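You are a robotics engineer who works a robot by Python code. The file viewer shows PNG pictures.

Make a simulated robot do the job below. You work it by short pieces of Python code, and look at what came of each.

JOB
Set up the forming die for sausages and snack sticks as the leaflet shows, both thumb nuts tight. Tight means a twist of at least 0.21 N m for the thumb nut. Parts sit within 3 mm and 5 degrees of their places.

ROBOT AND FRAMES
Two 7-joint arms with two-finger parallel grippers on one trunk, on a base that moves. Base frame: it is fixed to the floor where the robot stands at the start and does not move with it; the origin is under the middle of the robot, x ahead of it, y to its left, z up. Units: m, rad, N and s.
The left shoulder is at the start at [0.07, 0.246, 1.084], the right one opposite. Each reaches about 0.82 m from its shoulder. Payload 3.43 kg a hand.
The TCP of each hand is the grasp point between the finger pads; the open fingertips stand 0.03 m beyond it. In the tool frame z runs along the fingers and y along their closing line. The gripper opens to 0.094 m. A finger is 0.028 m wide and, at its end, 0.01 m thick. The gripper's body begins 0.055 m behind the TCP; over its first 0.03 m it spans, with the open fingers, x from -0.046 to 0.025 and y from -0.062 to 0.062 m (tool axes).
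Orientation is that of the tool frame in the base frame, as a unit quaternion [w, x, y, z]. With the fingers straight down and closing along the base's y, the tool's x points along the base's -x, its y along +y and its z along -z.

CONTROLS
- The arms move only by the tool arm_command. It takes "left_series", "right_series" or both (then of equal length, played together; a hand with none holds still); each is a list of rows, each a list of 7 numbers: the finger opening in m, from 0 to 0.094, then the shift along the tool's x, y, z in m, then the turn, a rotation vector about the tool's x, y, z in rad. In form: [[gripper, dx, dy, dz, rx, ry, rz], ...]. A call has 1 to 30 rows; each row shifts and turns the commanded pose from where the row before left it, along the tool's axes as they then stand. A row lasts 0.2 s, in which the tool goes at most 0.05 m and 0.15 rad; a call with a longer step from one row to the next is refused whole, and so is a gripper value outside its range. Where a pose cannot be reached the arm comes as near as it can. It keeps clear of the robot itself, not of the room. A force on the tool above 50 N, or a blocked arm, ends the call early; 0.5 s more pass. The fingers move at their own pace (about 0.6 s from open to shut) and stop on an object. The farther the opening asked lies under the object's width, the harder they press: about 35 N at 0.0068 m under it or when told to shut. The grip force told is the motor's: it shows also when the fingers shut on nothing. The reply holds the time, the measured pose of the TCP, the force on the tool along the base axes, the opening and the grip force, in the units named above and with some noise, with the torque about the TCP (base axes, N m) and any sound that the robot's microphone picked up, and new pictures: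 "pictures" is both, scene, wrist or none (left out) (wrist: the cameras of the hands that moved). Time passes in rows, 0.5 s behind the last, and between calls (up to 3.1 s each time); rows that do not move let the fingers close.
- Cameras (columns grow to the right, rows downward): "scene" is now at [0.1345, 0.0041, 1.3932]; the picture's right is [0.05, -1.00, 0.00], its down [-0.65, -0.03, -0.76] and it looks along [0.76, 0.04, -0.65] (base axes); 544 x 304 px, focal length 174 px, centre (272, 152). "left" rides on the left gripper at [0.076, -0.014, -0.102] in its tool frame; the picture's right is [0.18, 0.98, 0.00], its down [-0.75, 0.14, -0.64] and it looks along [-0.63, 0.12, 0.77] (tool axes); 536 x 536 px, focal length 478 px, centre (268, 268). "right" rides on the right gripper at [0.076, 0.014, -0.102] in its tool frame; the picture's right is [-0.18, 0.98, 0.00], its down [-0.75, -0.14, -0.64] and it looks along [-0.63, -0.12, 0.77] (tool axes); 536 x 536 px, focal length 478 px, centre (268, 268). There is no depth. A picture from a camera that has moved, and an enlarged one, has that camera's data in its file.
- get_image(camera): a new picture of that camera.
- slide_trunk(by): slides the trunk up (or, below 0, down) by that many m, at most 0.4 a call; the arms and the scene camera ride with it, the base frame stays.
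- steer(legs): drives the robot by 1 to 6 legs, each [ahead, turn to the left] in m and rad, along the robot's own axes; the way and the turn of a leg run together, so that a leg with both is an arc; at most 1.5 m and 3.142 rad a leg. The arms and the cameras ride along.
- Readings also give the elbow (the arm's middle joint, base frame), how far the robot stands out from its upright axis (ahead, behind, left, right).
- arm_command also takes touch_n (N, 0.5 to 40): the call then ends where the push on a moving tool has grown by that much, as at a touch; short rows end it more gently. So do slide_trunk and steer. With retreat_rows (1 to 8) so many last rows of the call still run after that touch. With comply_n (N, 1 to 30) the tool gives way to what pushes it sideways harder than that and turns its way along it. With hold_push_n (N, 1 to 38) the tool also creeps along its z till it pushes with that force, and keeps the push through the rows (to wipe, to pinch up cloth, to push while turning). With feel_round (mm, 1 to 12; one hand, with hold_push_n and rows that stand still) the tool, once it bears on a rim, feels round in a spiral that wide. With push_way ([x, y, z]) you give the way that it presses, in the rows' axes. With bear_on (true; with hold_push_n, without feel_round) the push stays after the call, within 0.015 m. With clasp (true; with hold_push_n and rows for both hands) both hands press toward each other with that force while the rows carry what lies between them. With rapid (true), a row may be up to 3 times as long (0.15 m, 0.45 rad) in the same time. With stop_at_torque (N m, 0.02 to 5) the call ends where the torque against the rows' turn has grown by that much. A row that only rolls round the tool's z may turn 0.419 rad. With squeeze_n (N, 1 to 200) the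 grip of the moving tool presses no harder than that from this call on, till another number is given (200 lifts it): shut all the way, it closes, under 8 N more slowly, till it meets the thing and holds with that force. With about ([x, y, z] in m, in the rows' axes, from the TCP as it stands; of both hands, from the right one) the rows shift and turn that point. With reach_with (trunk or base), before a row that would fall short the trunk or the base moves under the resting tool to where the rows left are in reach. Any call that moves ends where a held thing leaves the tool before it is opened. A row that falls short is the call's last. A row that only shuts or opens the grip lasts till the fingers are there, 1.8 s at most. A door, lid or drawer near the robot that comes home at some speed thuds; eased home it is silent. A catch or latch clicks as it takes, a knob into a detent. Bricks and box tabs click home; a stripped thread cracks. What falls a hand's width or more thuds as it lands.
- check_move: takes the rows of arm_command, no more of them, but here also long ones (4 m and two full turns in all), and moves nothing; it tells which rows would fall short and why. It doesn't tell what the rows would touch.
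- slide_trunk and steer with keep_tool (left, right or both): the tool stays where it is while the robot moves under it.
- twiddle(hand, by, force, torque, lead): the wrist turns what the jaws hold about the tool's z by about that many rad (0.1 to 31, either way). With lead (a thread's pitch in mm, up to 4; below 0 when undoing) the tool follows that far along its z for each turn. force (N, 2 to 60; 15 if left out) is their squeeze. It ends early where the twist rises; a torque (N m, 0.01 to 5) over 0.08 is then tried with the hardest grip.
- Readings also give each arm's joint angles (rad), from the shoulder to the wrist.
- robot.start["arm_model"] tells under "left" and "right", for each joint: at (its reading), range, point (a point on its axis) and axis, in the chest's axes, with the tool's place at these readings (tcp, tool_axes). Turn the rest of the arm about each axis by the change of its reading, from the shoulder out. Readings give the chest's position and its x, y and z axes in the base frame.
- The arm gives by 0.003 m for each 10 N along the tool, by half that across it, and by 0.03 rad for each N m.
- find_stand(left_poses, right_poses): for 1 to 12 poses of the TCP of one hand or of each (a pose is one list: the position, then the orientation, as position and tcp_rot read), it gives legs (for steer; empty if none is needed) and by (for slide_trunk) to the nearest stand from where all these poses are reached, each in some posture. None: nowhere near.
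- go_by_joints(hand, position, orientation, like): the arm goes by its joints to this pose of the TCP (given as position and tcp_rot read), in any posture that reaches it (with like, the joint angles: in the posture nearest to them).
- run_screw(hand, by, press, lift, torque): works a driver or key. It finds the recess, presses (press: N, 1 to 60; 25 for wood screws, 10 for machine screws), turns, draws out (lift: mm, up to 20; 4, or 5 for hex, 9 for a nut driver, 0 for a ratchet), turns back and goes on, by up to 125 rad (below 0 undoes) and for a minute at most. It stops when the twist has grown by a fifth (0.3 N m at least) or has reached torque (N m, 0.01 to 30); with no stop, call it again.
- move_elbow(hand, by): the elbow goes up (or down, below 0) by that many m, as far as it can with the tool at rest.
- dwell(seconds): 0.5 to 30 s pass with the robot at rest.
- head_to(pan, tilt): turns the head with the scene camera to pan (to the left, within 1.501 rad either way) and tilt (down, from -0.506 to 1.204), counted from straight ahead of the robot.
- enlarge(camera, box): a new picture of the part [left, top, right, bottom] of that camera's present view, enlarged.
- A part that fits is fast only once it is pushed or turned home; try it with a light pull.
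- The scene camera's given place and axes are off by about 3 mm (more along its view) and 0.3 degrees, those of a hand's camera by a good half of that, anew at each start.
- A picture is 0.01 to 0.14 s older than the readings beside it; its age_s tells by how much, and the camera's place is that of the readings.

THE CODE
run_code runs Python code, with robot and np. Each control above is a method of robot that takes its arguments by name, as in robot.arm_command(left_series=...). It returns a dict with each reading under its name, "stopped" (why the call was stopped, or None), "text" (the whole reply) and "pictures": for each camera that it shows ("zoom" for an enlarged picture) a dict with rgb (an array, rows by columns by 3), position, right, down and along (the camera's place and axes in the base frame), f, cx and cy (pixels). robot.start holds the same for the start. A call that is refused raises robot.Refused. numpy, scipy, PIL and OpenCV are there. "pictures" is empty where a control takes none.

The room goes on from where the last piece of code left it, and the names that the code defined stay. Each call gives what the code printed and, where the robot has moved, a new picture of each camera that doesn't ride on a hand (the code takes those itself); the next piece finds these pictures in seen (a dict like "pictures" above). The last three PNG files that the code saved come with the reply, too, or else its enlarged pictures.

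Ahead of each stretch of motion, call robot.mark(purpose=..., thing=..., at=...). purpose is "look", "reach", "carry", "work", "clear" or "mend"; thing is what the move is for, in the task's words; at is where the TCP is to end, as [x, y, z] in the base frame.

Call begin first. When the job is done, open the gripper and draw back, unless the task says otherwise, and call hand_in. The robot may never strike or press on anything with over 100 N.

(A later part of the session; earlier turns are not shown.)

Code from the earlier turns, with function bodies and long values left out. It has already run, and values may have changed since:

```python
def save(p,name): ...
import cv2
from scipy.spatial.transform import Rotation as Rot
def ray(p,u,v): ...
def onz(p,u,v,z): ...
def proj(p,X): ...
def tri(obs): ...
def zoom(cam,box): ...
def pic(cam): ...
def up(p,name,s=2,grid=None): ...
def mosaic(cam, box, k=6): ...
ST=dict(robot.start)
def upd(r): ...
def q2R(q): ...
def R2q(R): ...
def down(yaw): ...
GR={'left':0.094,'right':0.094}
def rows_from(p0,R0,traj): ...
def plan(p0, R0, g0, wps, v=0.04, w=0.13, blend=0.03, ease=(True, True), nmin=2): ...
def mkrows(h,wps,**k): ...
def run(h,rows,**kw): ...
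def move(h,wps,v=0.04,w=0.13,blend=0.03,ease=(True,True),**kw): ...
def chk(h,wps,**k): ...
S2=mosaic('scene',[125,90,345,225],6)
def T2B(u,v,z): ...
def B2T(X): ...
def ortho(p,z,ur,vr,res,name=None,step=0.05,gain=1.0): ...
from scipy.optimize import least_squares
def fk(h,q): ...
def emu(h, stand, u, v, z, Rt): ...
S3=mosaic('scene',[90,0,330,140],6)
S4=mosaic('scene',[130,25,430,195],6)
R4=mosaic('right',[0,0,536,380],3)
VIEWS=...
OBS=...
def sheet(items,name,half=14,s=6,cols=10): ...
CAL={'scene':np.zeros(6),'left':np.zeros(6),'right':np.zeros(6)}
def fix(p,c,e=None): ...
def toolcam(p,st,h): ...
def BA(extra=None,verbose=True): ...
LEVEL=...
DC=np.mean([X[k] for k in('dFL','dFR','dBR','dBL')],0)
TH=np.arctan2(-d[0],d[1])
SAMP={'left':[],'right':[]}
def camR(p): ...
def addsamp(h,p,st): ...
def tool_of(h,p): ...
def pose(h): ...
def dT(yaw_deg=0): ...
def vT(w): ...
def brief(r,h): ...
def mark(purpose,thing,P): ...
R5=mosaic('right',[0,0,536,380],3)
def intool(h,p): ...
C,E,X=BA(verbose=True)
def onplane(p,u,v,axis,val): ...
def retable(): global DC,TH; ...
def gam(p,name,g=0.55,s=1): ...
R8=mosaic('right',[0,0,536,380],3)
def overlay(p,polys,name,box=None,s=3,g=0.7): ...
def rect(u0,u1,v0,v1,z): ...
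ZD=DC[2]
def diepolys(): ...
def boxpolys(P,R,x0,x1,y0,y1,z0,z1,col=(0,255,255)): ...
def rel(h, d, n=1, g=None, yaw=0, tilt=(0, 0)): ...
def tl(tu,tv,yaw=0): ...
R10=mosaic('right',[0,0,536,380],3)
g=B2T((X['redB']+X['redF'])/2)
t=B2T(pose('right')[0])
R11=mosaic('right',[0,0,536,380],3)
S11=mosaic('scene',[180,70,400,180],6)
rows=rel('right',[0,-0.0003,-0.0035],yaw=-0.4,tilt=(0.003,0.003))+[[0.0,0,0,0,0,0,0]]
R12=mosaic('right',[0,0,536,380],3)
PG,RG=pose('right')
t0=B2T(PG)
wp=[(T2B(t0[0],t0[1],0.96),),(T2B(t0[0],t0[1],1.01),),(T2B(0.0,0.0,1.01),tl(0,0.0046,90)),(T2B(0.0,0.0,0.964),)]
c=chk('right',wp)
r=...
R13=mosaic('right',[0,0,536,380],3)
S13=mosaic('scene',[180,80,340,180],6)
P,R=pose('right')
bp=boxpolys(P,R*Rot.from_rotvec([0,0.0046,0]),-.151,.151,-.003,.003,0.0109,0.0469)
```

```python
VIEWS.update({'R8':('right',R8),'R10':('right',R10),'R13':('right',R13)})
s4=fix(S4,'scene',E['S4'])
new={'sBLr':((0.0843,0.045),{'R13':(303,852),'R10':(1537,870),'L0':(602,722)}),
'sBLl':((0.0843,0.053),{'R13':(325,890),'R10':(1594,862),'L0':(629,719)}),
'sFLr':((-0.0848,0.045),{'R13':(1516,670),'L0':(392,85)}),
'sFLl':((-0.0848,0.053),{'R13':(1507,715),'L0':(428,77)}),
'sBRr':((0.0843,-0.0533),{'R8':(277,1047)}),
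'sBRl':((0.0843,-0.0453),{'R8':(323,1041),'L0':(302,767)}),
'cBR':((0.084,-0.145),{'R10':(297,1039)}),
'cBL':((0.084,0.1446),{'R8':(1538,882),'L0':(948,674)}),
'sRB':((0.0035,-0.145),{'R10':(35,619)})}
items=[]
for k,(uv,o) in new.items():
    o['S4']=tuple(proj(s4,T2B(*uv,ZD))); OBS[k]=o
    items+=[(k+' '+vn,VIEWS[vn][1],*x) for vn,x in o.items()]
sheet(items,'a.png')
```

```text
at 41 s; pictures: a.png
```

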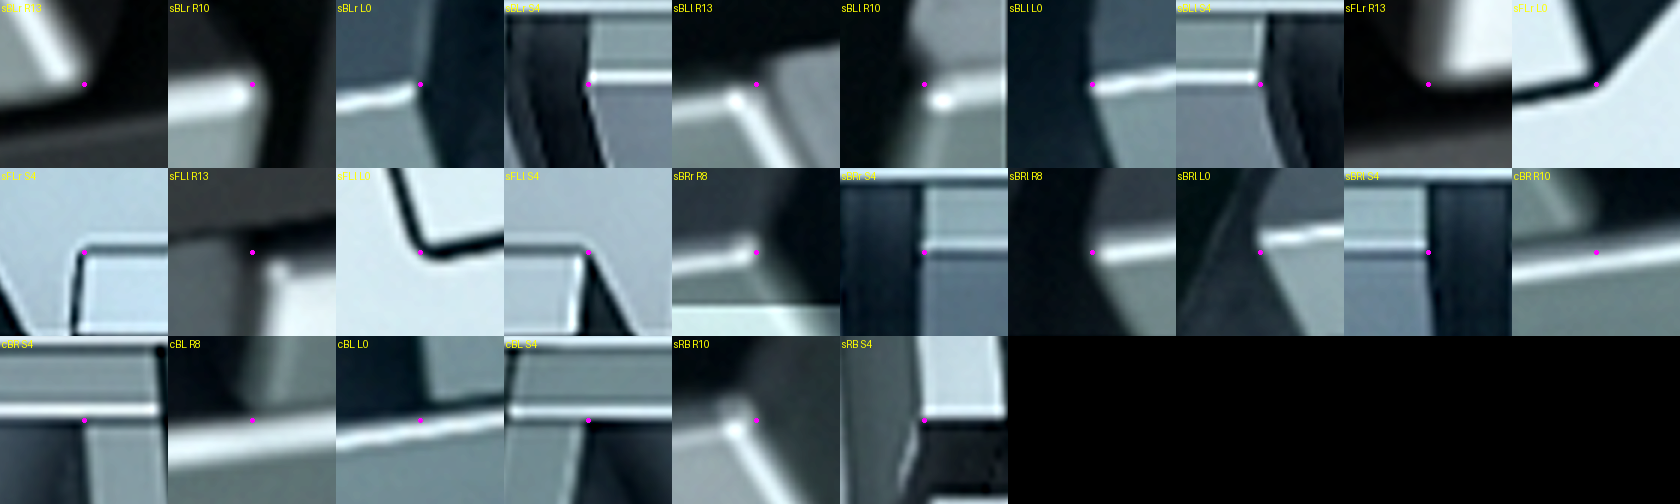

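```python
for k,o in {'sBLr':{'R13':(1,0),'R10':(2,0),'L0':(-.5,.5)},'sBLl':{'R13':(-2,0)},'sFLr':{'R13':(-2,1),'S4':(-.8,-.8),'L0':(.5,1)},'sFLl':{'L0':(0,1),'S4':(0,-.8)},'sBRl':{'L0':(-.5,-2)},'cBR':{'R10':(0,-1.5)},'sRB':{'R10':(-2,-1)},'cBL':{'S4':(-.6,0),'R8':(-2,0)}}.items():
    for vn,d in o.items(): OBS[k][vn]=(OBS[k][vn][0]+d[0],OBS[k][vn][1]+d[1])
LEVEL[0]=LEVEL[0]+list(new)
C,E,X=BA(); CAL.update(C); retable()
t=intool('right',R5)
print(np.array([onz(t,*x,0.03) for x in [(594,481),(660,695),(960,416),(325,529),(417,733),(1259,366),(1256,610)]]))
P,R=pose('right'); print(B2T(P))
g=(X['redB']+X['redF'])/2; o=RG.inv().apply(g-PG); print('red in tool',o)
bp=boxpolys(P,R*Rot.from_rotvec([0,0.0046,0]),-.151+o[0],.151+o[0],-.003,.003,o[2],o[2]+0.036)
ZD=DC[2]
overlay(fix(S13,'scene'),diepolys()+bp,'a.png',(40,150,840,450),2.3)
overlay(fix(R13,'right'),diepolys()+bp,'b.png',None,1)
```

```text
S2 rms 0.37 []
S3 rms 0.49 [('gFL', [0.4, 1.8]), ('gFR', [0.7, 2.4])]
S4 rms 0.31 []
L0 rms 0.46 []
L4 rms 0.37 []
R0 rms 0.8 [('nutR', [0.3, 2.0])]
R4 rms 0.6 [('boltN', [-0.6, -1.7])]
R5 rms 0.58 []
R6 rms 1.0 [('rackBL', [-1.0, -1.9])]
R7 rms 0.34 []
R8 rms 0.54 []
R10 rms 0.53 []
R13 rms 0.4 []
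scene [ 0.1952  5.6488 -1.3253  4.0152  1.702  -1.1368] +- [0.5532 0.5544 0.6644 0.7673 0.7364 0.5516]
left [-0.2382 -1.0024 -2.1622  0.8729 -1.527   2.7215] +- [0.5949 0.7121 0.7064 1.4528 1.3371 1.0757]
right [ 2.2809  0.1872 -1.7375  2.369  -3.5035  1.8201] +- [0.3466 0.5472 0.6221 0.8986 0.9279 0.7527]
dFL [-0.1066  0.1643  0.9117] +- [0.3 0.3 0.8]
dFR [-0.1065 -0.1643  0.9117] +- [0.3 0.3 0.8]
dBR [ 0.1025 -0.1645  0.9117] +- [0.5 0.3 0.8]
dBL [0.1026 0.1642 0.9117] +- [0.4 0.4 0.8]
lugLF [-0.0215  0.204   0.9117] +- [0.3 0.3 0.8]
lugRF [-0.0211 -0.2042  0.9117] +- [0.4 0.3 0.8]
lugRB [ 0.0171 -0.2044  0.9117] +- [0.4 0.3 0.8]
studL [-0.0023  0.1856  0.9381] +- [0.4 0.4 0.9]
studR [-0.0021 -0.1859  0.9381] +- [0.5 0.3 0.9]
fhL [0.2345 0.1855 0.8854] +- [0.6 0.4 0.9]
fhR [ 0.2349 -0.1862  0.8855] +- [0.9 0.4 1. ]
gFL [0.1366 0.1575 0.8868] +- [0.5 0.3 0.9]
gBL [0.3318 0.1574 0.887 ] +- [0.7 0.5 0.9]
gBR [ 0.3319 -0.1586  0.8869] +- [0.9 0.4 0.9]
gFR [ 0.1367 -0.1574  0.887 ] +- [0.7 0.3 0.9]
nutL [0.0444 0.269  0.8766] +- [0.5 0.6 0.9]
nutR [-0.0864 -0.3533  0.8766] +- [0.6 0.4 0.9]
boltF [ 0.0828 -0.3273  0.8672] +- [0.4 0.3 0.8]
boltN [ 0.0225 -0.327   0.8673] +- [0.3 0.3 0.8]
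yh1 [ 0.1968 -0.3744  0.8675] +- [0.6 0.4 1. ]
yh2 [ 0.1998 -0.4364  0.8675] +- [0.7 0.4 1. ]
yh3 [ 0.2626 -0.3713  0.8674] +- [0.7 0.4 1. ]
bh1 [ 0.2276 -0.3269  0.8674] +- [0.7 0.4 1. ]
bh2 [ 0.2895 -0.3295  0.8674] +- [0.7 0.4 1. ]
rackFL [-0.0099 -0.2652  0.8639] +- [0.5 0.3 0.9]
rackBL [ 0.1306 -0.2653  0.8641] +- [0.4 0.3 0.8]
redB [ 0.2038 -0.2954  0.8987] +- [0.6 0.4 0.9]
k1B [ 0.1435 -0.3555  0.8986] +- [0.5 0.3 0.9]
k2B [ 0.1433 -0.4154  0.8987] +- [0.6 0.4 0.9]
redF [-0.0981 -0.2947  0.8986] +- [0.5 0.3 0.9]
k1F [-0.0381 -0.3549  0.8987] +- [0.5 0.4 0.9]
k2F [-0.038  -0.4149  0.8987] +- [0.5 0.4 0.9]
sBLr [0.082  0.0449 0.9117] +- [0.3 0.3 0.8]
sBLl [0.0823 0.0527 0.9115] +- [0.3 0.3 0.8]
sFLr [-0.0865  0.0452  0.912 ] +- [0.3 0.2 0.8]
sFLl [-0.0866  0.0528  0.9118] +- [0.3 0.2 0.8]
sBRr [ 0.0823 -0.0531  0.9116] +- [0.4 0.3 0.8]
sBRl [ 0.0823 -0.0451  0.9116] +- [0.4 0.3 0.8]
cBR [ 0.0819 -0.1447  0.9117] +- [0.4 0.3 0.8]
cBL [0.0818 0.1436 0.9116] +- [0.4 0.3 0.8]
sRB [ 0.0019 -0.1447  0.9117] +- [0.3 0.3 0.8]
[0.5862 0.2215 0.9117] 20.24532255961932
[[ 0.0137 -0.0176  0.03  ]
 [-0.0136 -0.0176  0.03  ]
 [ 0.0138  0.0201  0.03  ]
 [ 0.0137 -0.0468  0.03  ]
 [-0.0135 -0.0469  0.03  ]
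 [ 0.0135  0.0491  0.03  ]
 [-0.0147  0.0492  0.03  ]]
[ 0.0032 -0.0005  0.9634]
red in tool [0.0021 0.0007 0.0095]
at 41 s; pictures: a.png, b.png
```

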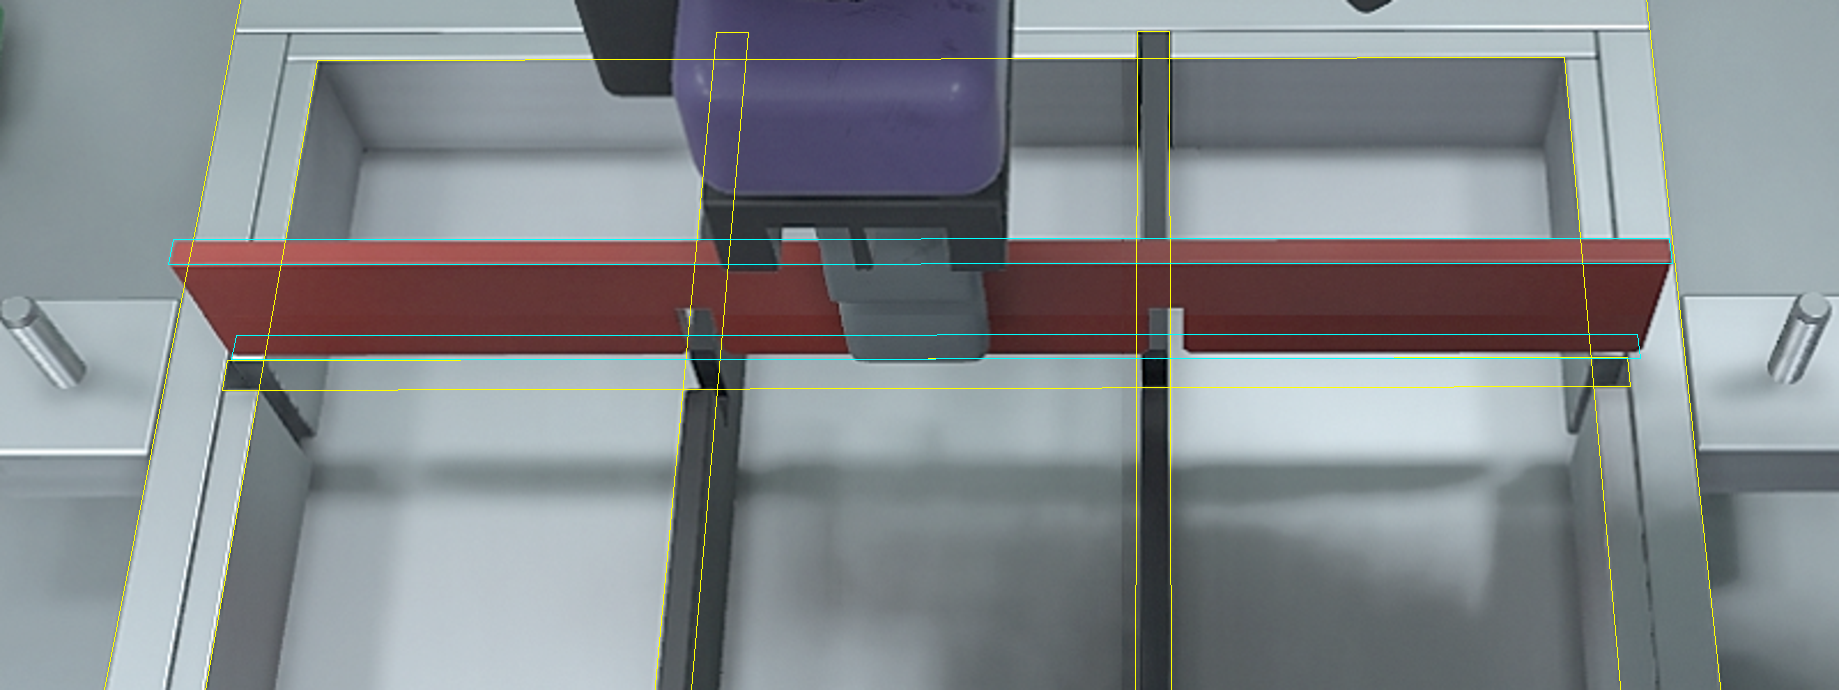

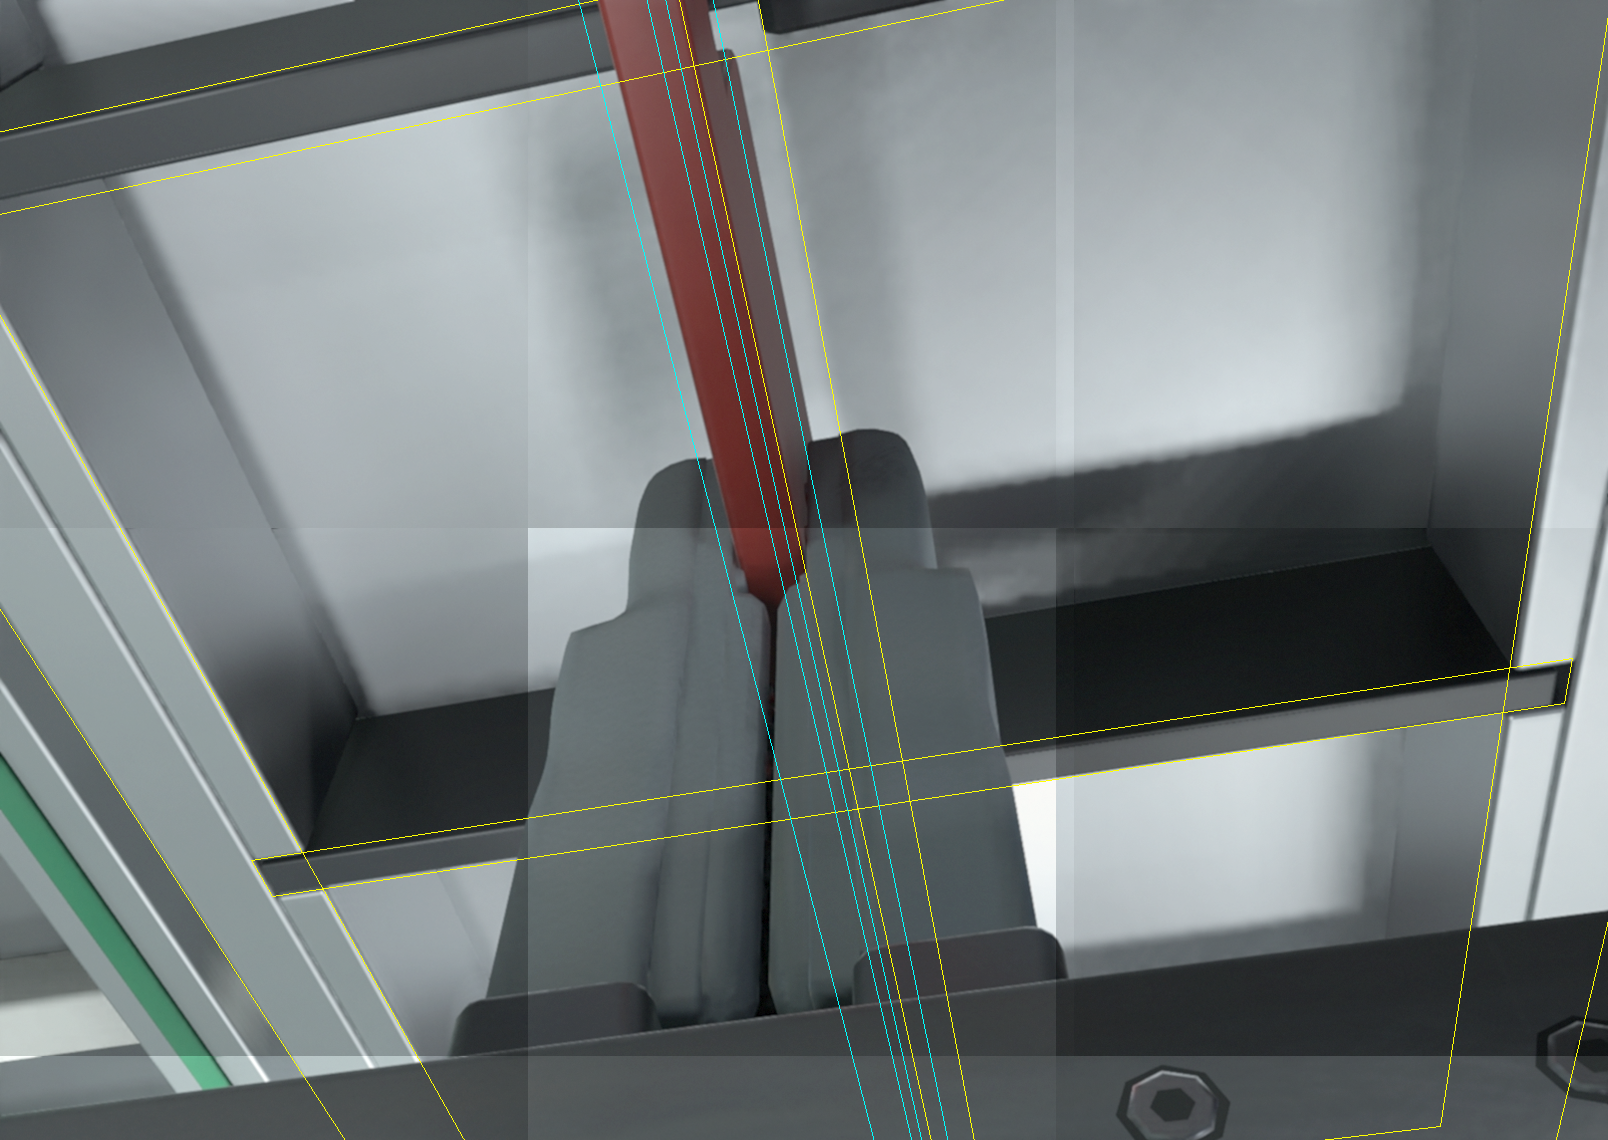

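```python
r=run('right',rel('right',[-0.0025,0.0023,-0.003],n=1))
R14=mosaic('right',[0,0,536,380],3); addsamp('right',R14,ST)
S14=mosaic('scene',[180,80,340,180],6)
P,R=pose('right')
bp=boxpolys(P,R*Rot.from_rotvec([0,0.0046,0]),-.151+o[0],.151+o[0],-.002,.004,o[2],o[2]+0.036)
overlay(fix(S14,'scene'),diepolys()+bp,'a.png',(40,150,840,450),2.3)
overlay(fix(R14,'right'),diepolys()+bp,'b.png',(500,0,1000,500),2)
print([B2T(x) for x in bp[1][1]])
```

```text
right t 41.2 uvz [-0.0015  0.0012  0.9607] read [-0.0007  0.0006  0.9606] yaw 89.94 z [-0.0037  0.0051] w 0.0052 gf 34.8 F [-0.7 -0.5 -1.7] M [-0.01  0.    0.  ] q [1.922, 0.215, 1.454, 1.815, -0.705, -1.742, 0.52] elbow [-0.03 -0.33  1.18] stopped None
    ["right joints allow a turn about the tool's z of: [3.491, -4.189]"]
[array([0.0006, 0.15  , 0.9153]), array([ 0.0002, -0.152 ,  0.9151]), array([-0.0058, -0.152 ,  0.9151]), array([-0.0054,  0.15  ,  0.9153]), array([0.0006, 0.15  , 0.9153])]
at 41 s; pictures: scene, a.png, b.png
```

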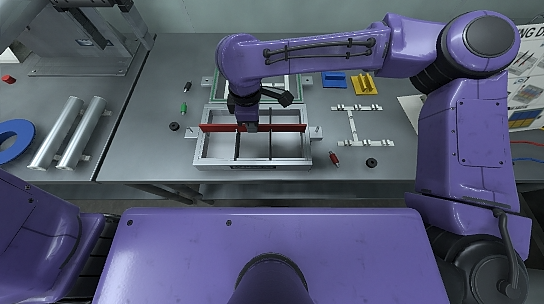

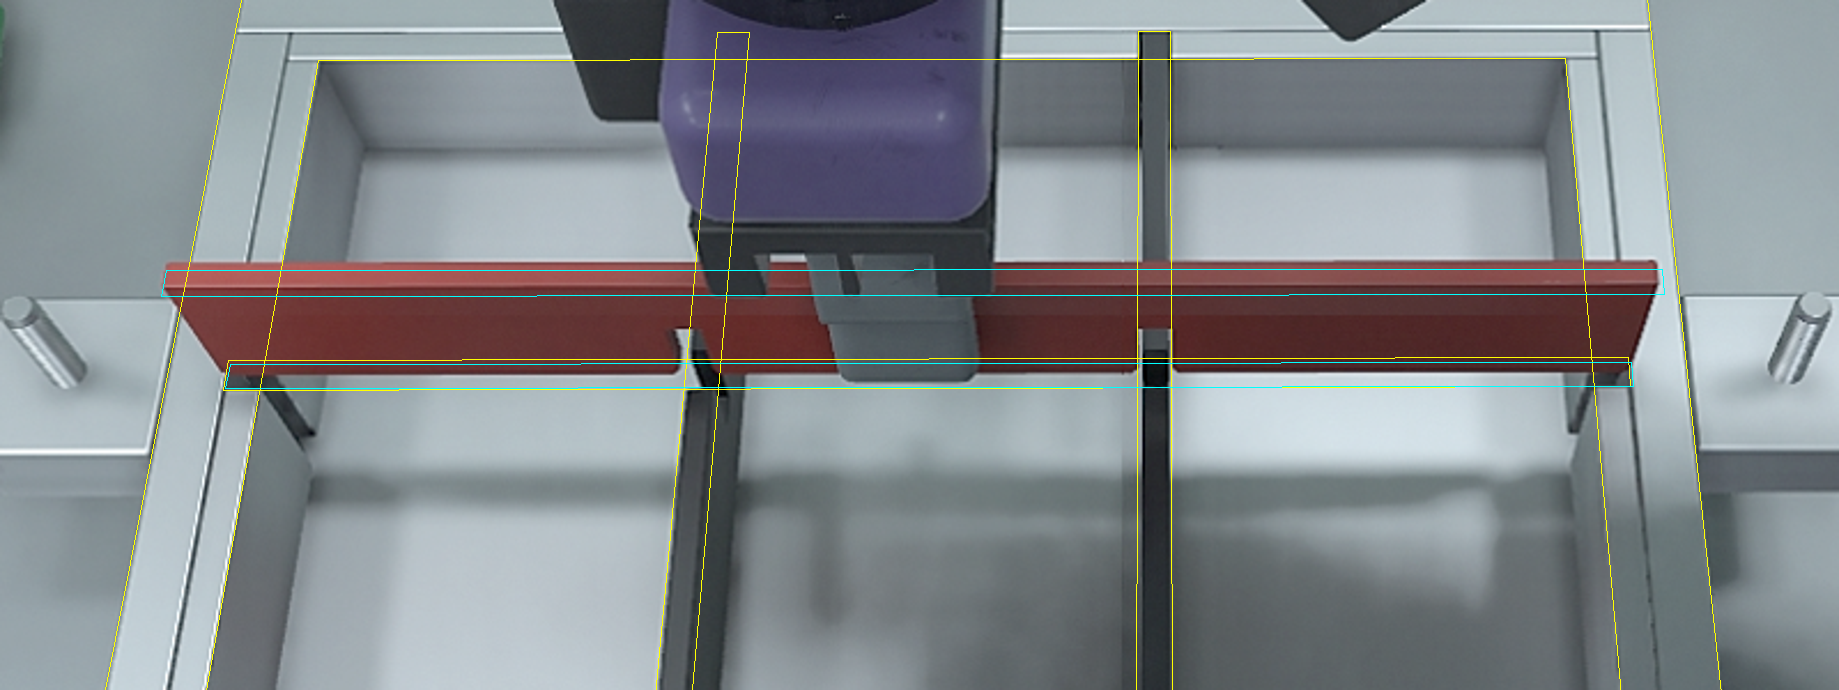

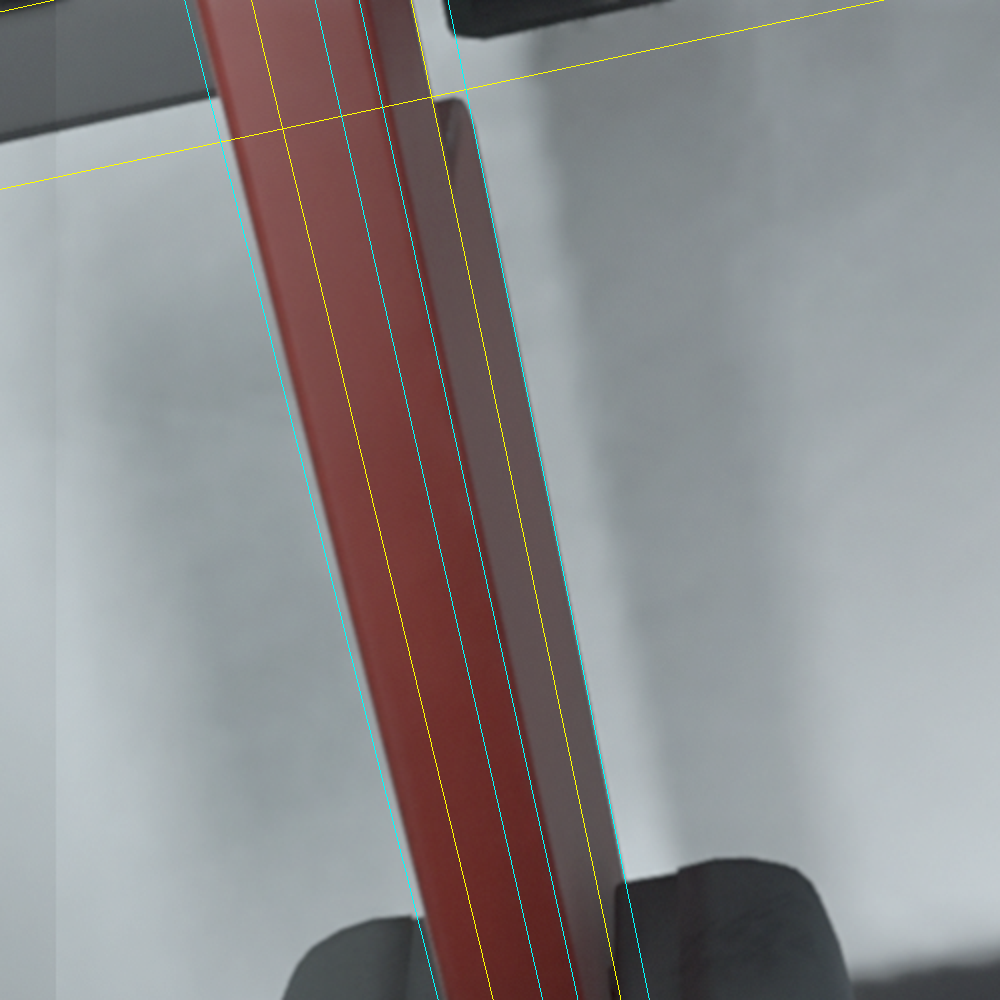

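```python
rows=rel('right',[0.0007,0.0,-0.001])+rel('right',[0,0,0.9185-0.9597],n=10)
r=run('right',rows,touch_n=4)
S9=mosaic('scene',[180,80,340,180],6); up(S9,'b.png',1.8)
```

```text
right t 44.2 uvz [0.0007 0.0019 0.9211] read [0.0021 0.0032 0.92  ] yaw 89.85 z [-0.0034  0.0037] w 0.0052 gf 35.1 F [ 0.9  0.  -0.9] M [ 0.01 -0.   -0.02] q [1.848, 0.204, 1.41, 1.827, -0.819, -1.681, 0.515] elbow [-0.03 -0.33  1.16] stopped stopped in row 11 (right hand): the force on the tool changed by as much as was asked; the commanded pose now lies on the row's line, as far along as the tool got
    ["right joints allow a turn about the tool's z of: [3.316, -4.189]", "stopped in row 11 (right hand): the force on the tool changed by as much as was asked; the commanded pose now lies on the row's line, as far along as the tool got"]
at 44 s; pictures: scene, b.png
```

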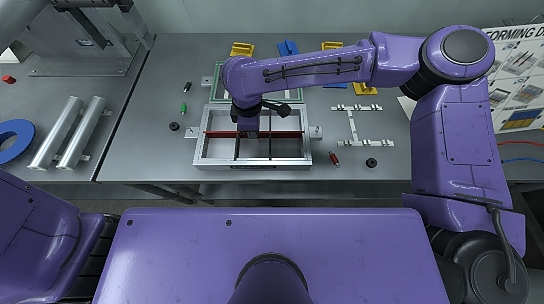

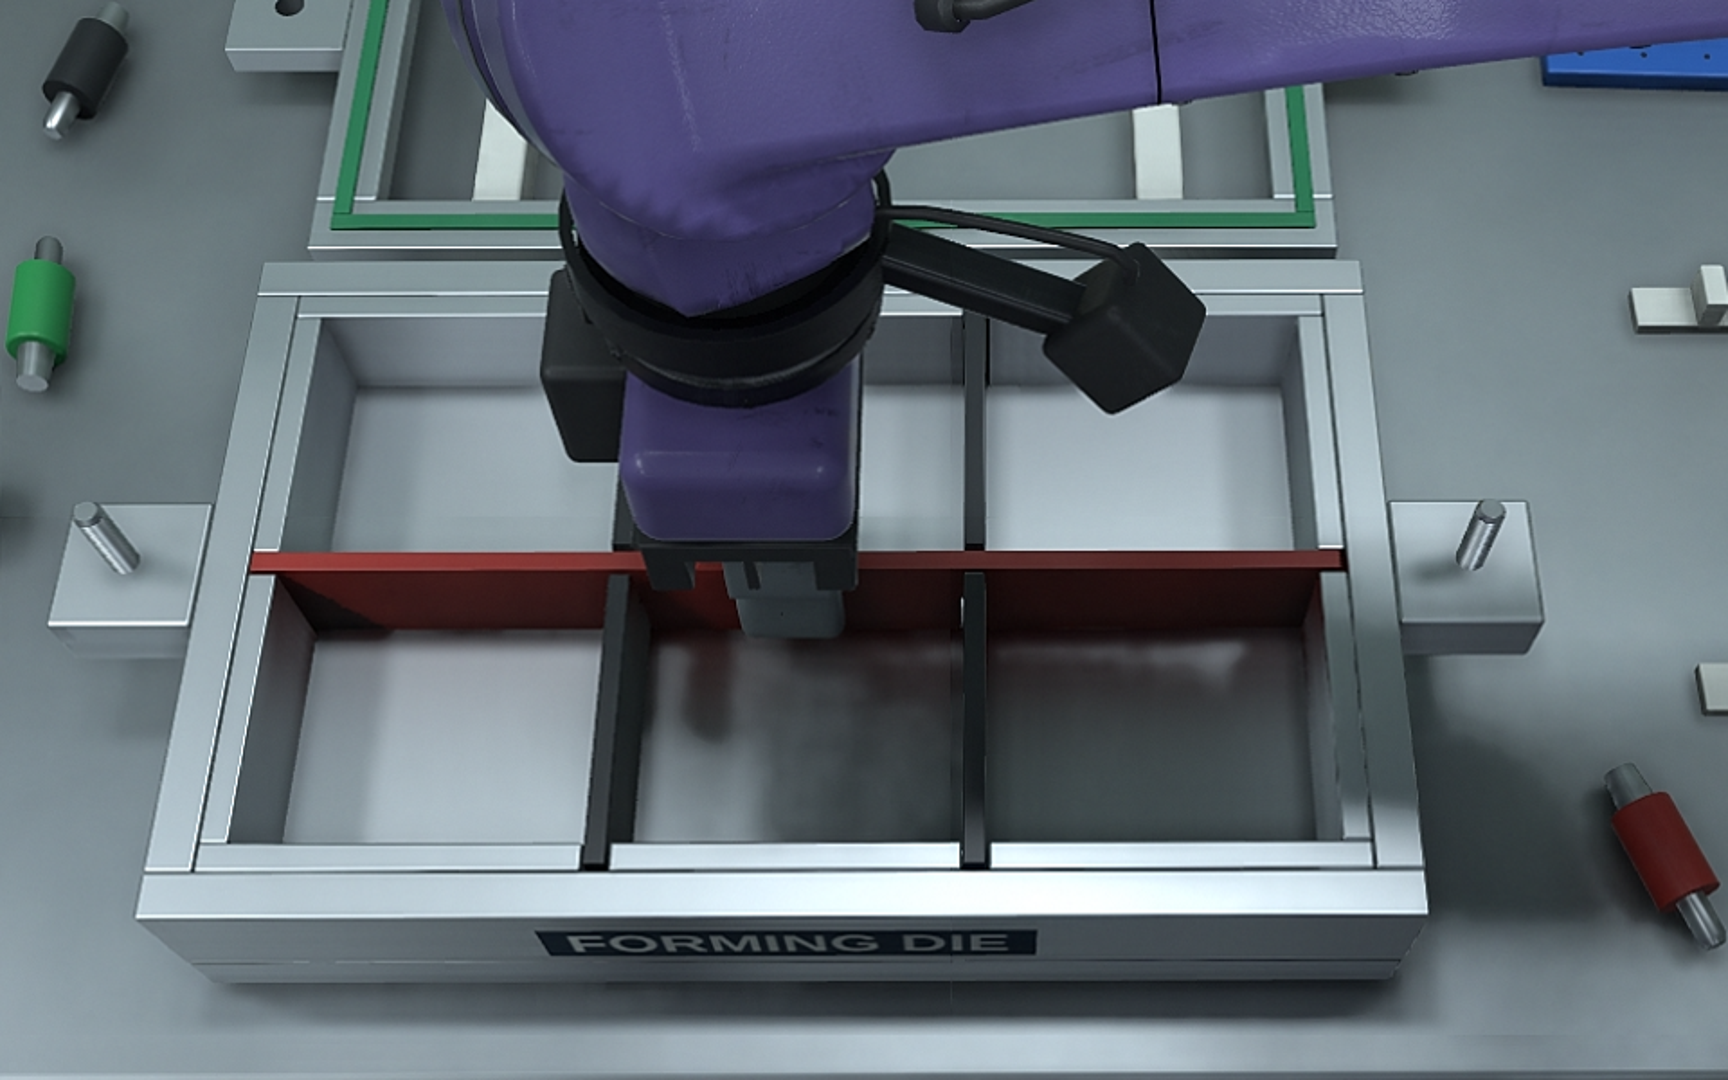

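```python
s4=fix(S4,'scene',E['S4']); r4=fix(R4,'right',E['R4']); s3=fix(S3,'scene',E['S3']); s2=fix(S2,'scene',E['S2'])
ZP=X['yh1'][2]
ortho(s4,ZP,(0.17,0.5),(-0.55,0.13),0.0004,'a.png',step=0.02)
ortho(r4,ZP,(0.17,0.33),(-0.46,-0.24),0.00015,'b.png',step=0.01,gain=1.4)
print('yrib near top',B2T(tri([(s4,1411,381),(r4,888,674)])[0]),B2T(tri([(s4,1455,378),(r4,805,691)])[0]))
print('yrib far top',B2T(tri([(s4,1383,291),(r4,930,843)])[0]),B2T(tri([(s4,1425,289),(r4,853,857)])[0]))
print('brib right top',B2T(tri([(s4,1293,305),(r4,1093,784)])[0]),B2T(tri([(s4,1291,293),(r4,1095,809)])[0]))
```

```text
yrib near top [ 0.1969 -0.392   0.8838] [ 0.1985 -0.4189  0.884 ]
yrib far top [ 0.2671 -0.3885  0.8876] [ 0.2692 -0.4157  0.887 ]
brib right top [ 0.2552 -0.3308  0.8857] [ 0.2654 -0.3311  0.8863]
at 44 s; pictures: a.png, b.png
```

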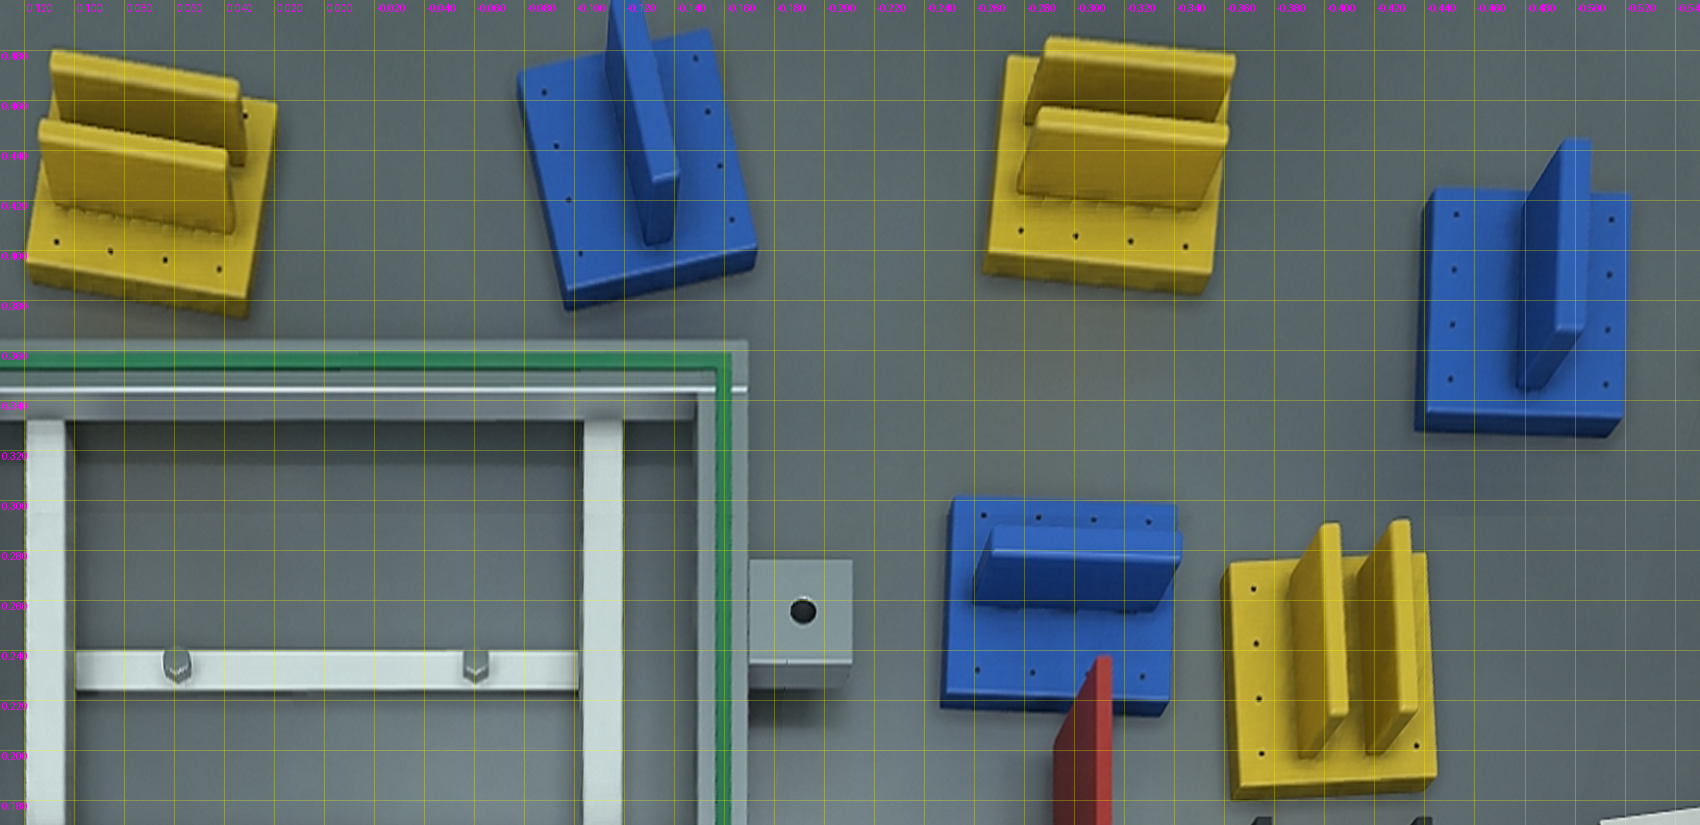

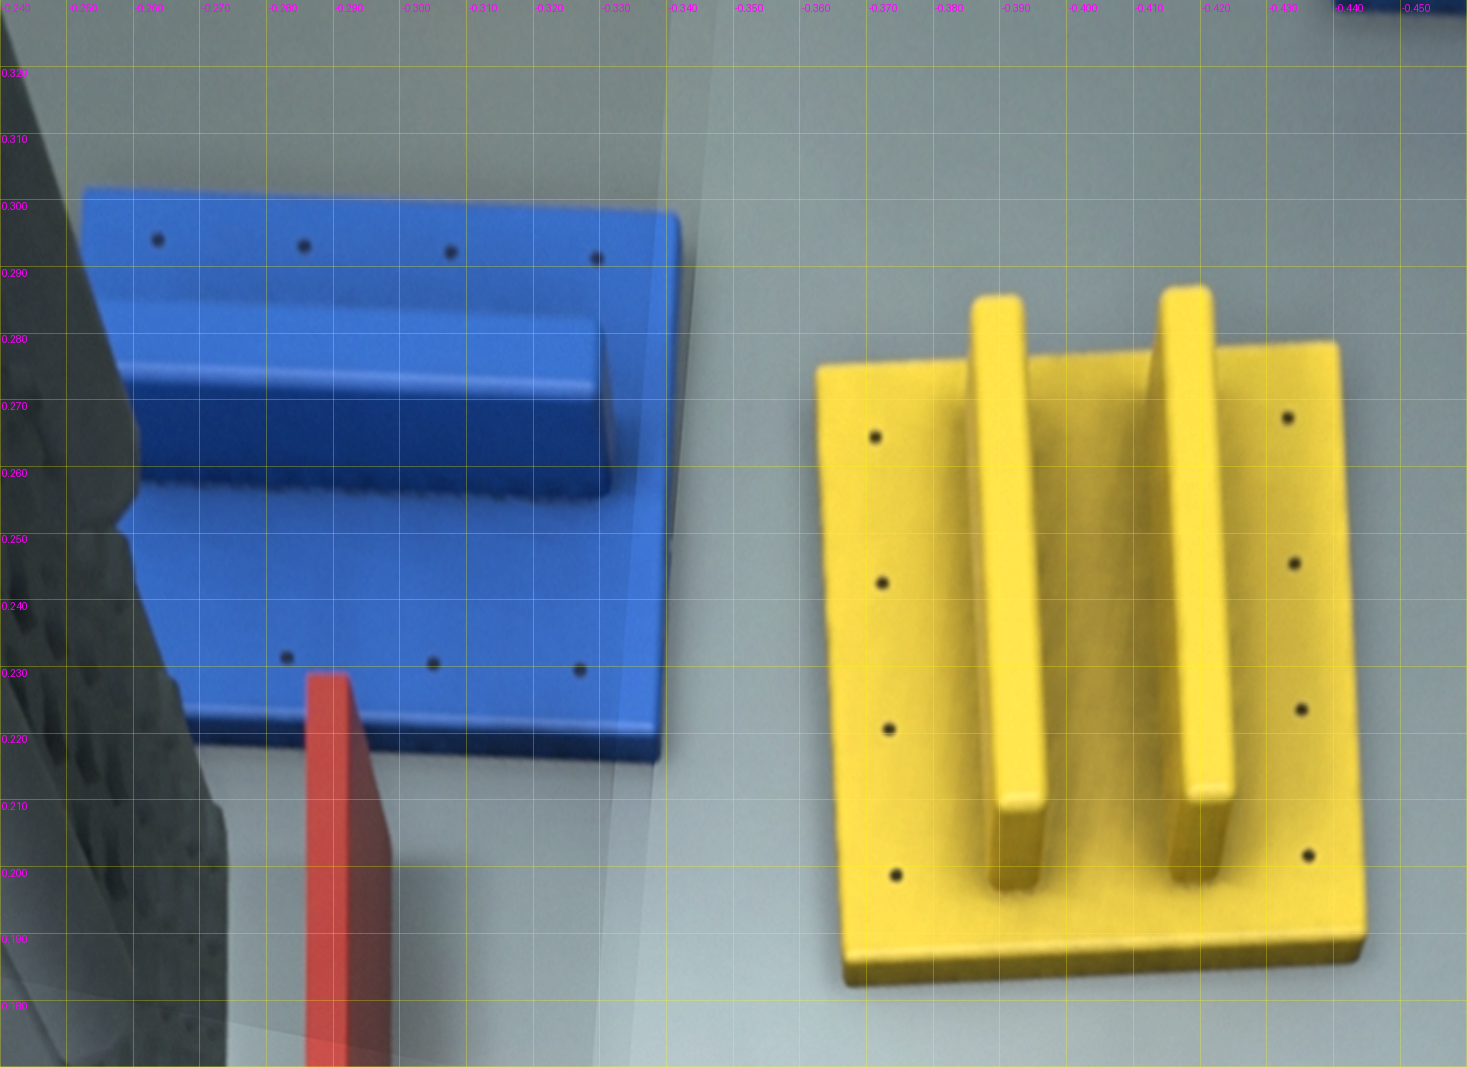

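```python
PL={'B1':(0.2616,-0.2951,87.56),'Y1':(0.233,-0.4038,2.75),'B2':(0.4378,-0.1251,12.8),'B3':(0.3804,-0.4823,-1.9),'Y2':(0.4356,-0.3142,84.4),'Y3':(0.4284,0.0697,80.5)}
HOLES=np.array([(a,b,0) for a in(-.033,-.011,.011,.033) for b in(-.031,.031)])
def find_holes(q,P,R,rad=0.005):
    # q: camera in some frame; P,R: guess of the plate's top face in that frame (x along the ribs)
    im=np.asarray(q['rgb']).astype(np.float32).max(2); out=[]
    for i,hh in enumerate(HOLES):
        Xh=P+R.apply(hh); uv=proj(q,Xh); sc=q['f']/((Xh-q['position'])@q['along']); n=int(rad*sc); s=0.0007*sc; m=n+int(4*s)+2
        x,y=int(uv[0]),int(uv[1])
        if x<4 or y<4 or x>im.shape[1]-4 or y>im.shape[0]-4: continue
        pad=cv2.copyMakeBorder(im,m,m,m,m,cv2.BORDER_REPLICATE); w=pad[y:y+2*m+1,x:x+2*m+1]
        k=2*int(2.2*s)+1; a=cv2.GaussianBlur(w,(0,0),max(s*0.35,0.5))
        cl=cv2.morphologyEx(a,cv2.MORPH_CLOSE,cv2.getStructuringElement(cv2.MORPH_ELLIPSE,(k,k))); bh=(cl-a)/(cl+10)
        nl,lab,stt,cen=cv2.connectedComponentsWithStats((bh>0.22).astype(np.uint8)); best=None
        for j in range(1,nl):
            A=stt[j,4]; dd=np.hypot(*(cen[j]-m))
            if 0.25<A/(np.pi*(0.001*sc)**2)<1.8 and max(stt[j,2],stt[j,3])<0.0032*sc+2 and dd<n and A>0.55*stt[j,2]*stt[j,3] and (best is None or dd<best[0]): best=(dd,cen[j])
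        if best: out.append((i,np.array([x,y])+best[1]-m+0.5))
    return out
def fit_plate(q,P,R,rad=0.005,sz=0.001,st=0.003):
    H=find_holes(q,P,R,rad)
    if len(H)<2: print('holes found',len(H)); return P,R
    idx=[h[0] for h in H]; uv=np.array([h[1] for h in H])
    def f(x):
        e=(proj(q,P+x[:3]+(Rot.from_rotvec(x[3:])*R).apply(HOLES[idx]))-uv).ravel()/0.5
        return np.r_[e,x[2]/sz,x[3:5]/st]
    s=least_squares(f,np.zeros(6),x_scale=0.001,loss='soft_l1')
    print('holes',idx,'rms %.2f'%(np.sqrt((s.fun[:-3]**2).mean())*0.5),'shift',(s.x*1000).round(1))
    return P+s.x[:3],Rot.from_rotvec(s.x[3:])*R
def plate_on_table(q,name,**k):
    u,v,y=PL[name]; P,R=fit_plate(q,T2B(u,v,ZP),Rot.from_euler('z',TH+np.radians(y)),**k)
    d=vT(R.apply([1,0,0])); t=B2T(P); y=np.degrees(np.arctan2(d[1],d[0])); print(name,t,'yaw %.2f'%y); return t,y
for n in PL: plate_on_table(s4,n,sz=0.0001,st=0.0001)
print(np.mean([s[0] for s in SAMP['right']],0),np.std([s[0] for s in SAMP['right']],0),len(SAMP['right']))
t=B2T(pose('right')[0])
mark('clear','red divider',T2B(t[0],t[1],0.99))
r=run('right',[[0.034,0,0,0,0,0,0]])
u,v,y=PL['B1']
mark('reach','blue plate',T2B(u,v,0.90))
r=move('right',[(T2B(t[0],t[1],1.0),),(T2B(u,v,0.985),tl(0,0,y)),(T2B(u,v,0.925),)],v=0.04,blend=0.04)
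Rh=mosaic('right',[0,0,536,380],3); addsamp('right',Rh,ST); gam(Rh,'a.png',0.8,0.6)
tb,yb=plate_on_table(fix(Rh,'right'),'B1')
```

```text
holes [0, 1, 2, 3, 4, 5, 6, 7] rms 1.52 shift [ 0.1  0.   0.  -0.   0.   3.9]
B1 [ 0.2617 -0.2951  0.8675] yaw 87.78
holes [0, 1, 3, 5, 7] rms 0.09 shift [ 0.2  0.   0.   0.  -0.   1.5]
Y1 [ 0.2331 -0.4038  0.8675] yaw 2.84
holes [0, 1, 2, 3, 4, 5, 6, 7] rms 0.14 shift [ 0.1  0.   0.   0.  -0.  -2.1]
B2 [ 0.4379 -0.1251  0.8675] yaw 12.68
holes [0, 1, 2, 3, 4, 5, 6, 7] rms 0.18 shift [-0.  -0.   0.  -0.   0.  -2.2]
B3 [ 0.3804 -0.4823  0.8675] yaw -2.03
holes [1, 3, 5, 7] rms 0.11 shift [-0.  0.  0. -0. -0. -1.]
Y2 [ 0.4356 -0.3142  0.8675] yaw 84.34
holes [0, 1, 3, 5, 7] rms 0.18 shift [ 0.   0.2  0.  -0.  -0.  -1. ]
Y3 [0.4285 0.0698 0.8675] yaw 80.44
[ 0.0001 -0.0062  0.1286] [0.0009 0.0007 0.0008] 13
right t 44.7 uvz [0.001  0.002  0.9211] read [0.0024 0.0033 0.92  ] yaw 89.84 z [-0.0033  0.0038] w 0.0344 gf 0.0 F [ 1.1 -0.4  0.1] M [0.02 0.03 0.02] q [1.848, 0.204, 1.41, 1.826, -0.819, -1.681, 0.513] elbow [-0.03 -0.33  1.16] stopped None
    ['left_mean force: [0.02, 0.1, 0.22]', 'right_mean force: [-0.2, 0.07, -0.53]', "right joints allow a turn about the tool's z of: [3.316, -4.189]"]
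right t 48.5 uvz [ 0.2623 -0.2945  0.9244] read [ 0.2625 -0.294   0.9237] yaw 87.67 z [0.0034 0.0033] w 0.0344 gf 0.0 F [ 0.8  1.  -0.1] M [-0.   -0.04 -0.01] q [1.67, 0.56, 1.484, 1.066, -0.857, -1.92, -0.415] elbow [-0.05 -0.43  1.11] stopped None
    ["right joints allow a turn about the tool's z of: [4.189, -2.793]"]
holes [0, 1, 2, 3] rms 0.19 shift [-0.9 -1.1  1.2 -0.4 -0.2  0.1]
B1 [ 0.2604 -0.2958  0.8686] yaw 87.57
at 48 s; pictures: scene, a.png
```

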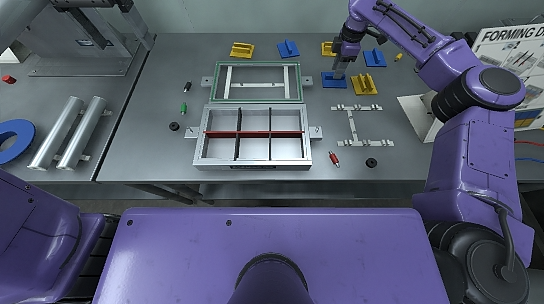

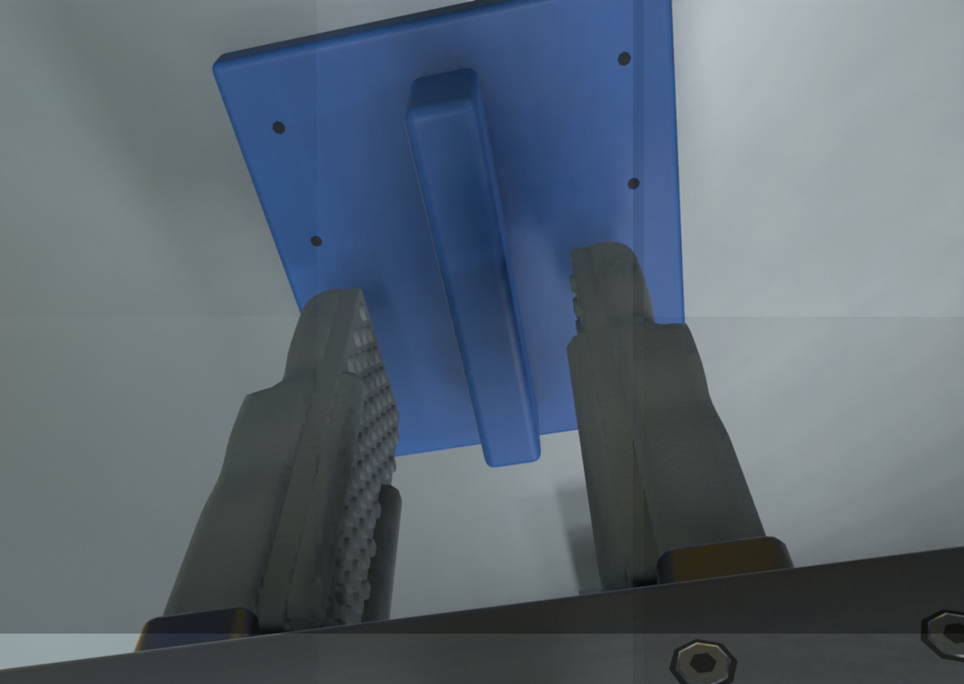

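```python
def grip_plate(h,tb,yb,dz=0.032,w=0.0):
    P,R=pose(h); fc=B2T(P+R.apply(FC[h])); y=vT(R.apply([0,1,0])); yaw=np.degrees(np.arctan2(-y[0],y[1]))
    dy=(yb-yaw+90)%180-90
    d=[tb[0]-fc[0],tb[1]-fc[1],tb[2]+dz-B2T(P)[2]]; print('d',np.round(d,4),dy)
    rows=rel(h,d,n=2,yaw=dy if abs(dy)>0.5 else 0)+[[GR[h],0,0,0,0,0,0],[w,0,0,0,0,0,0]]
    return run(h,rows)
FC={'right':[0,0.001,0.022],'left':[0,0,0.022]}
RPT=Rot.from_euler('y',np.pi)
def held_plate(h,p):
    Pt,Rt=fit_plate(intool(h,p),np.array([0,0.001,0.032]),RPT,sz=0.002,st=0.01)
    print('in tool',Pt,(Rt*RPT.inv()).as_rotvec()); return Pt,Rt
r=grip_plate('right',tb,yb)
Rh=mosaic('right',[0,0,536,380],3); gam(Rh,'a.png',0.8,0.6)
Pt,Rt=held_plate('right',Rh)
POCK={'BR':(0.0437,-0.0984),'BM':(0.0437,0),'BL':(0.0437,0.098),'FR':(-0.0437,-0.0984),'FM':(-0.0437,0),'FL':(-0.0437,0.098)}
def place_pose(pk,Pt,Rt,ztop,yaw=90):
    Rp=Rot.from_euler('z',TH+np.radians(yaw)); R=Rp*Rt.inv(); return T2B(*POCK[pk],ztop)-R.apply(Pt),R
def pocketpolys():
    out=[((255,255,0),rect(-.1048,.1048,-.1645,.1645,ZD)),((255,255,0),rect(-.0843,.0843,-.1443,.1443,ZD)),((255,255,0),rect(-.0922,.0922,-.1522,.1522,ZD))]
    return out+[((255,255,0),rect(-.091,.091,v-.003,v+.003,ZD)) for v in(-.049,.049)]+[((255,255,0),rect(-.003,.003,-.151,.151,ZD))]
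if 0.009<r['right_width']<0.0135:
    P,R=place_pose('BR',Pt,Rt,ZD+0.008+0.005); t=B2T(pose('right')[0])
    mark('carry','blue plate',P-[0,0,0.041])
    r=move('right',[(T2B(t[0],t[1],1.0),),([P[0],P[1],1.0],R),(P,)],v=0.035,blend=0.03)
    Rh=mosaic('right',[0,0,536,380],3); Sh=mosaic('scene',[180,80,340,180],6)
    Pt,Rt=held_plate('right',Rh); P,R=pose('right'); Pp,Rp=P+R.apply(Pt),R*Rt; print(B2T(Pp),vT(Rp.apply([1,0,0])),vT(Rp.apply([0,0,1])))
    bp=boxpolys(Pp,Rp,-.04475,.04475,-.03925,.03925,0,-0.008)
    overlay(fix(Rh,'right'),pocketpolys()+bp,'b.png',None,1)
    overlay(fix(Sh,'scene'),pocketpolys()+bp,'c.png',(40,100,840,550),2.2)
```

```text
d [-0.0011 -0.0015 -0.0237] -0.1053264318305196
right t 49.8 uvz [ 0.2608 -0.2969  0.9016] read [ 0.2612 -0.2957  0.9015] yaw 87.63 z [0.003  0.0046] w 0.011 gf 34.7 F [-0.1  0.1  1.1] M [ 0.04  0.05 -0.03] q [1.621, 0.571, 1.501, 1.082, -0.909, -1.881, -0.428] elbow [-0.05 -0.43  1.1 ] stopped None
    ['left_mean force: [0.01, 0.0, 0.09]', 'right_mean force: [-0.02, -0.04, 0.24]', "right joints allow a turn about the tool's z of: [4.189, -2.793]"]
holes [0, 1, 2, 3, 5, 7] rms 0.14 shift [0.6 0.3 0.9 0.  5.2 2.6]
in tool [0.0006 0.0013 0.0329] [0.     0.0052 0.0026]
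right t 53.4 uvz [ 0.0449 -0.0958  0.9563] read [ 0.0459 -0.0973  0.9557] yaw 89.95 z [0.0012 0.0011] w 0.011 gf 34.5 F [ 0.3 -0.4 -1.2] M [-0.02  0.02  0.  ] q [1.873, 0.522, 1.445, 1.916, -0.744, -1.819, 0.367] elbow [-0.05 -0.42  1.16] stopped None
    ["right joints allow a turn about the tool's z of: [3.84, -4.014]"]
holes [0, 1, 2, 3, 5, 7] rms 0.09 shift [0.5 0.3 0.9 2.  5.8 2.9]
in tool [0.0005 0.0013 0.0329] [0.002  0.0058 0.0029]
[ 0.0437 -0.0963  0.9234] [ 0.0037  1.     -0.0047] [-0.0032  0.0047  1.    ]
at 53 s; pictures: scene, a.png, b.png, c.png
```

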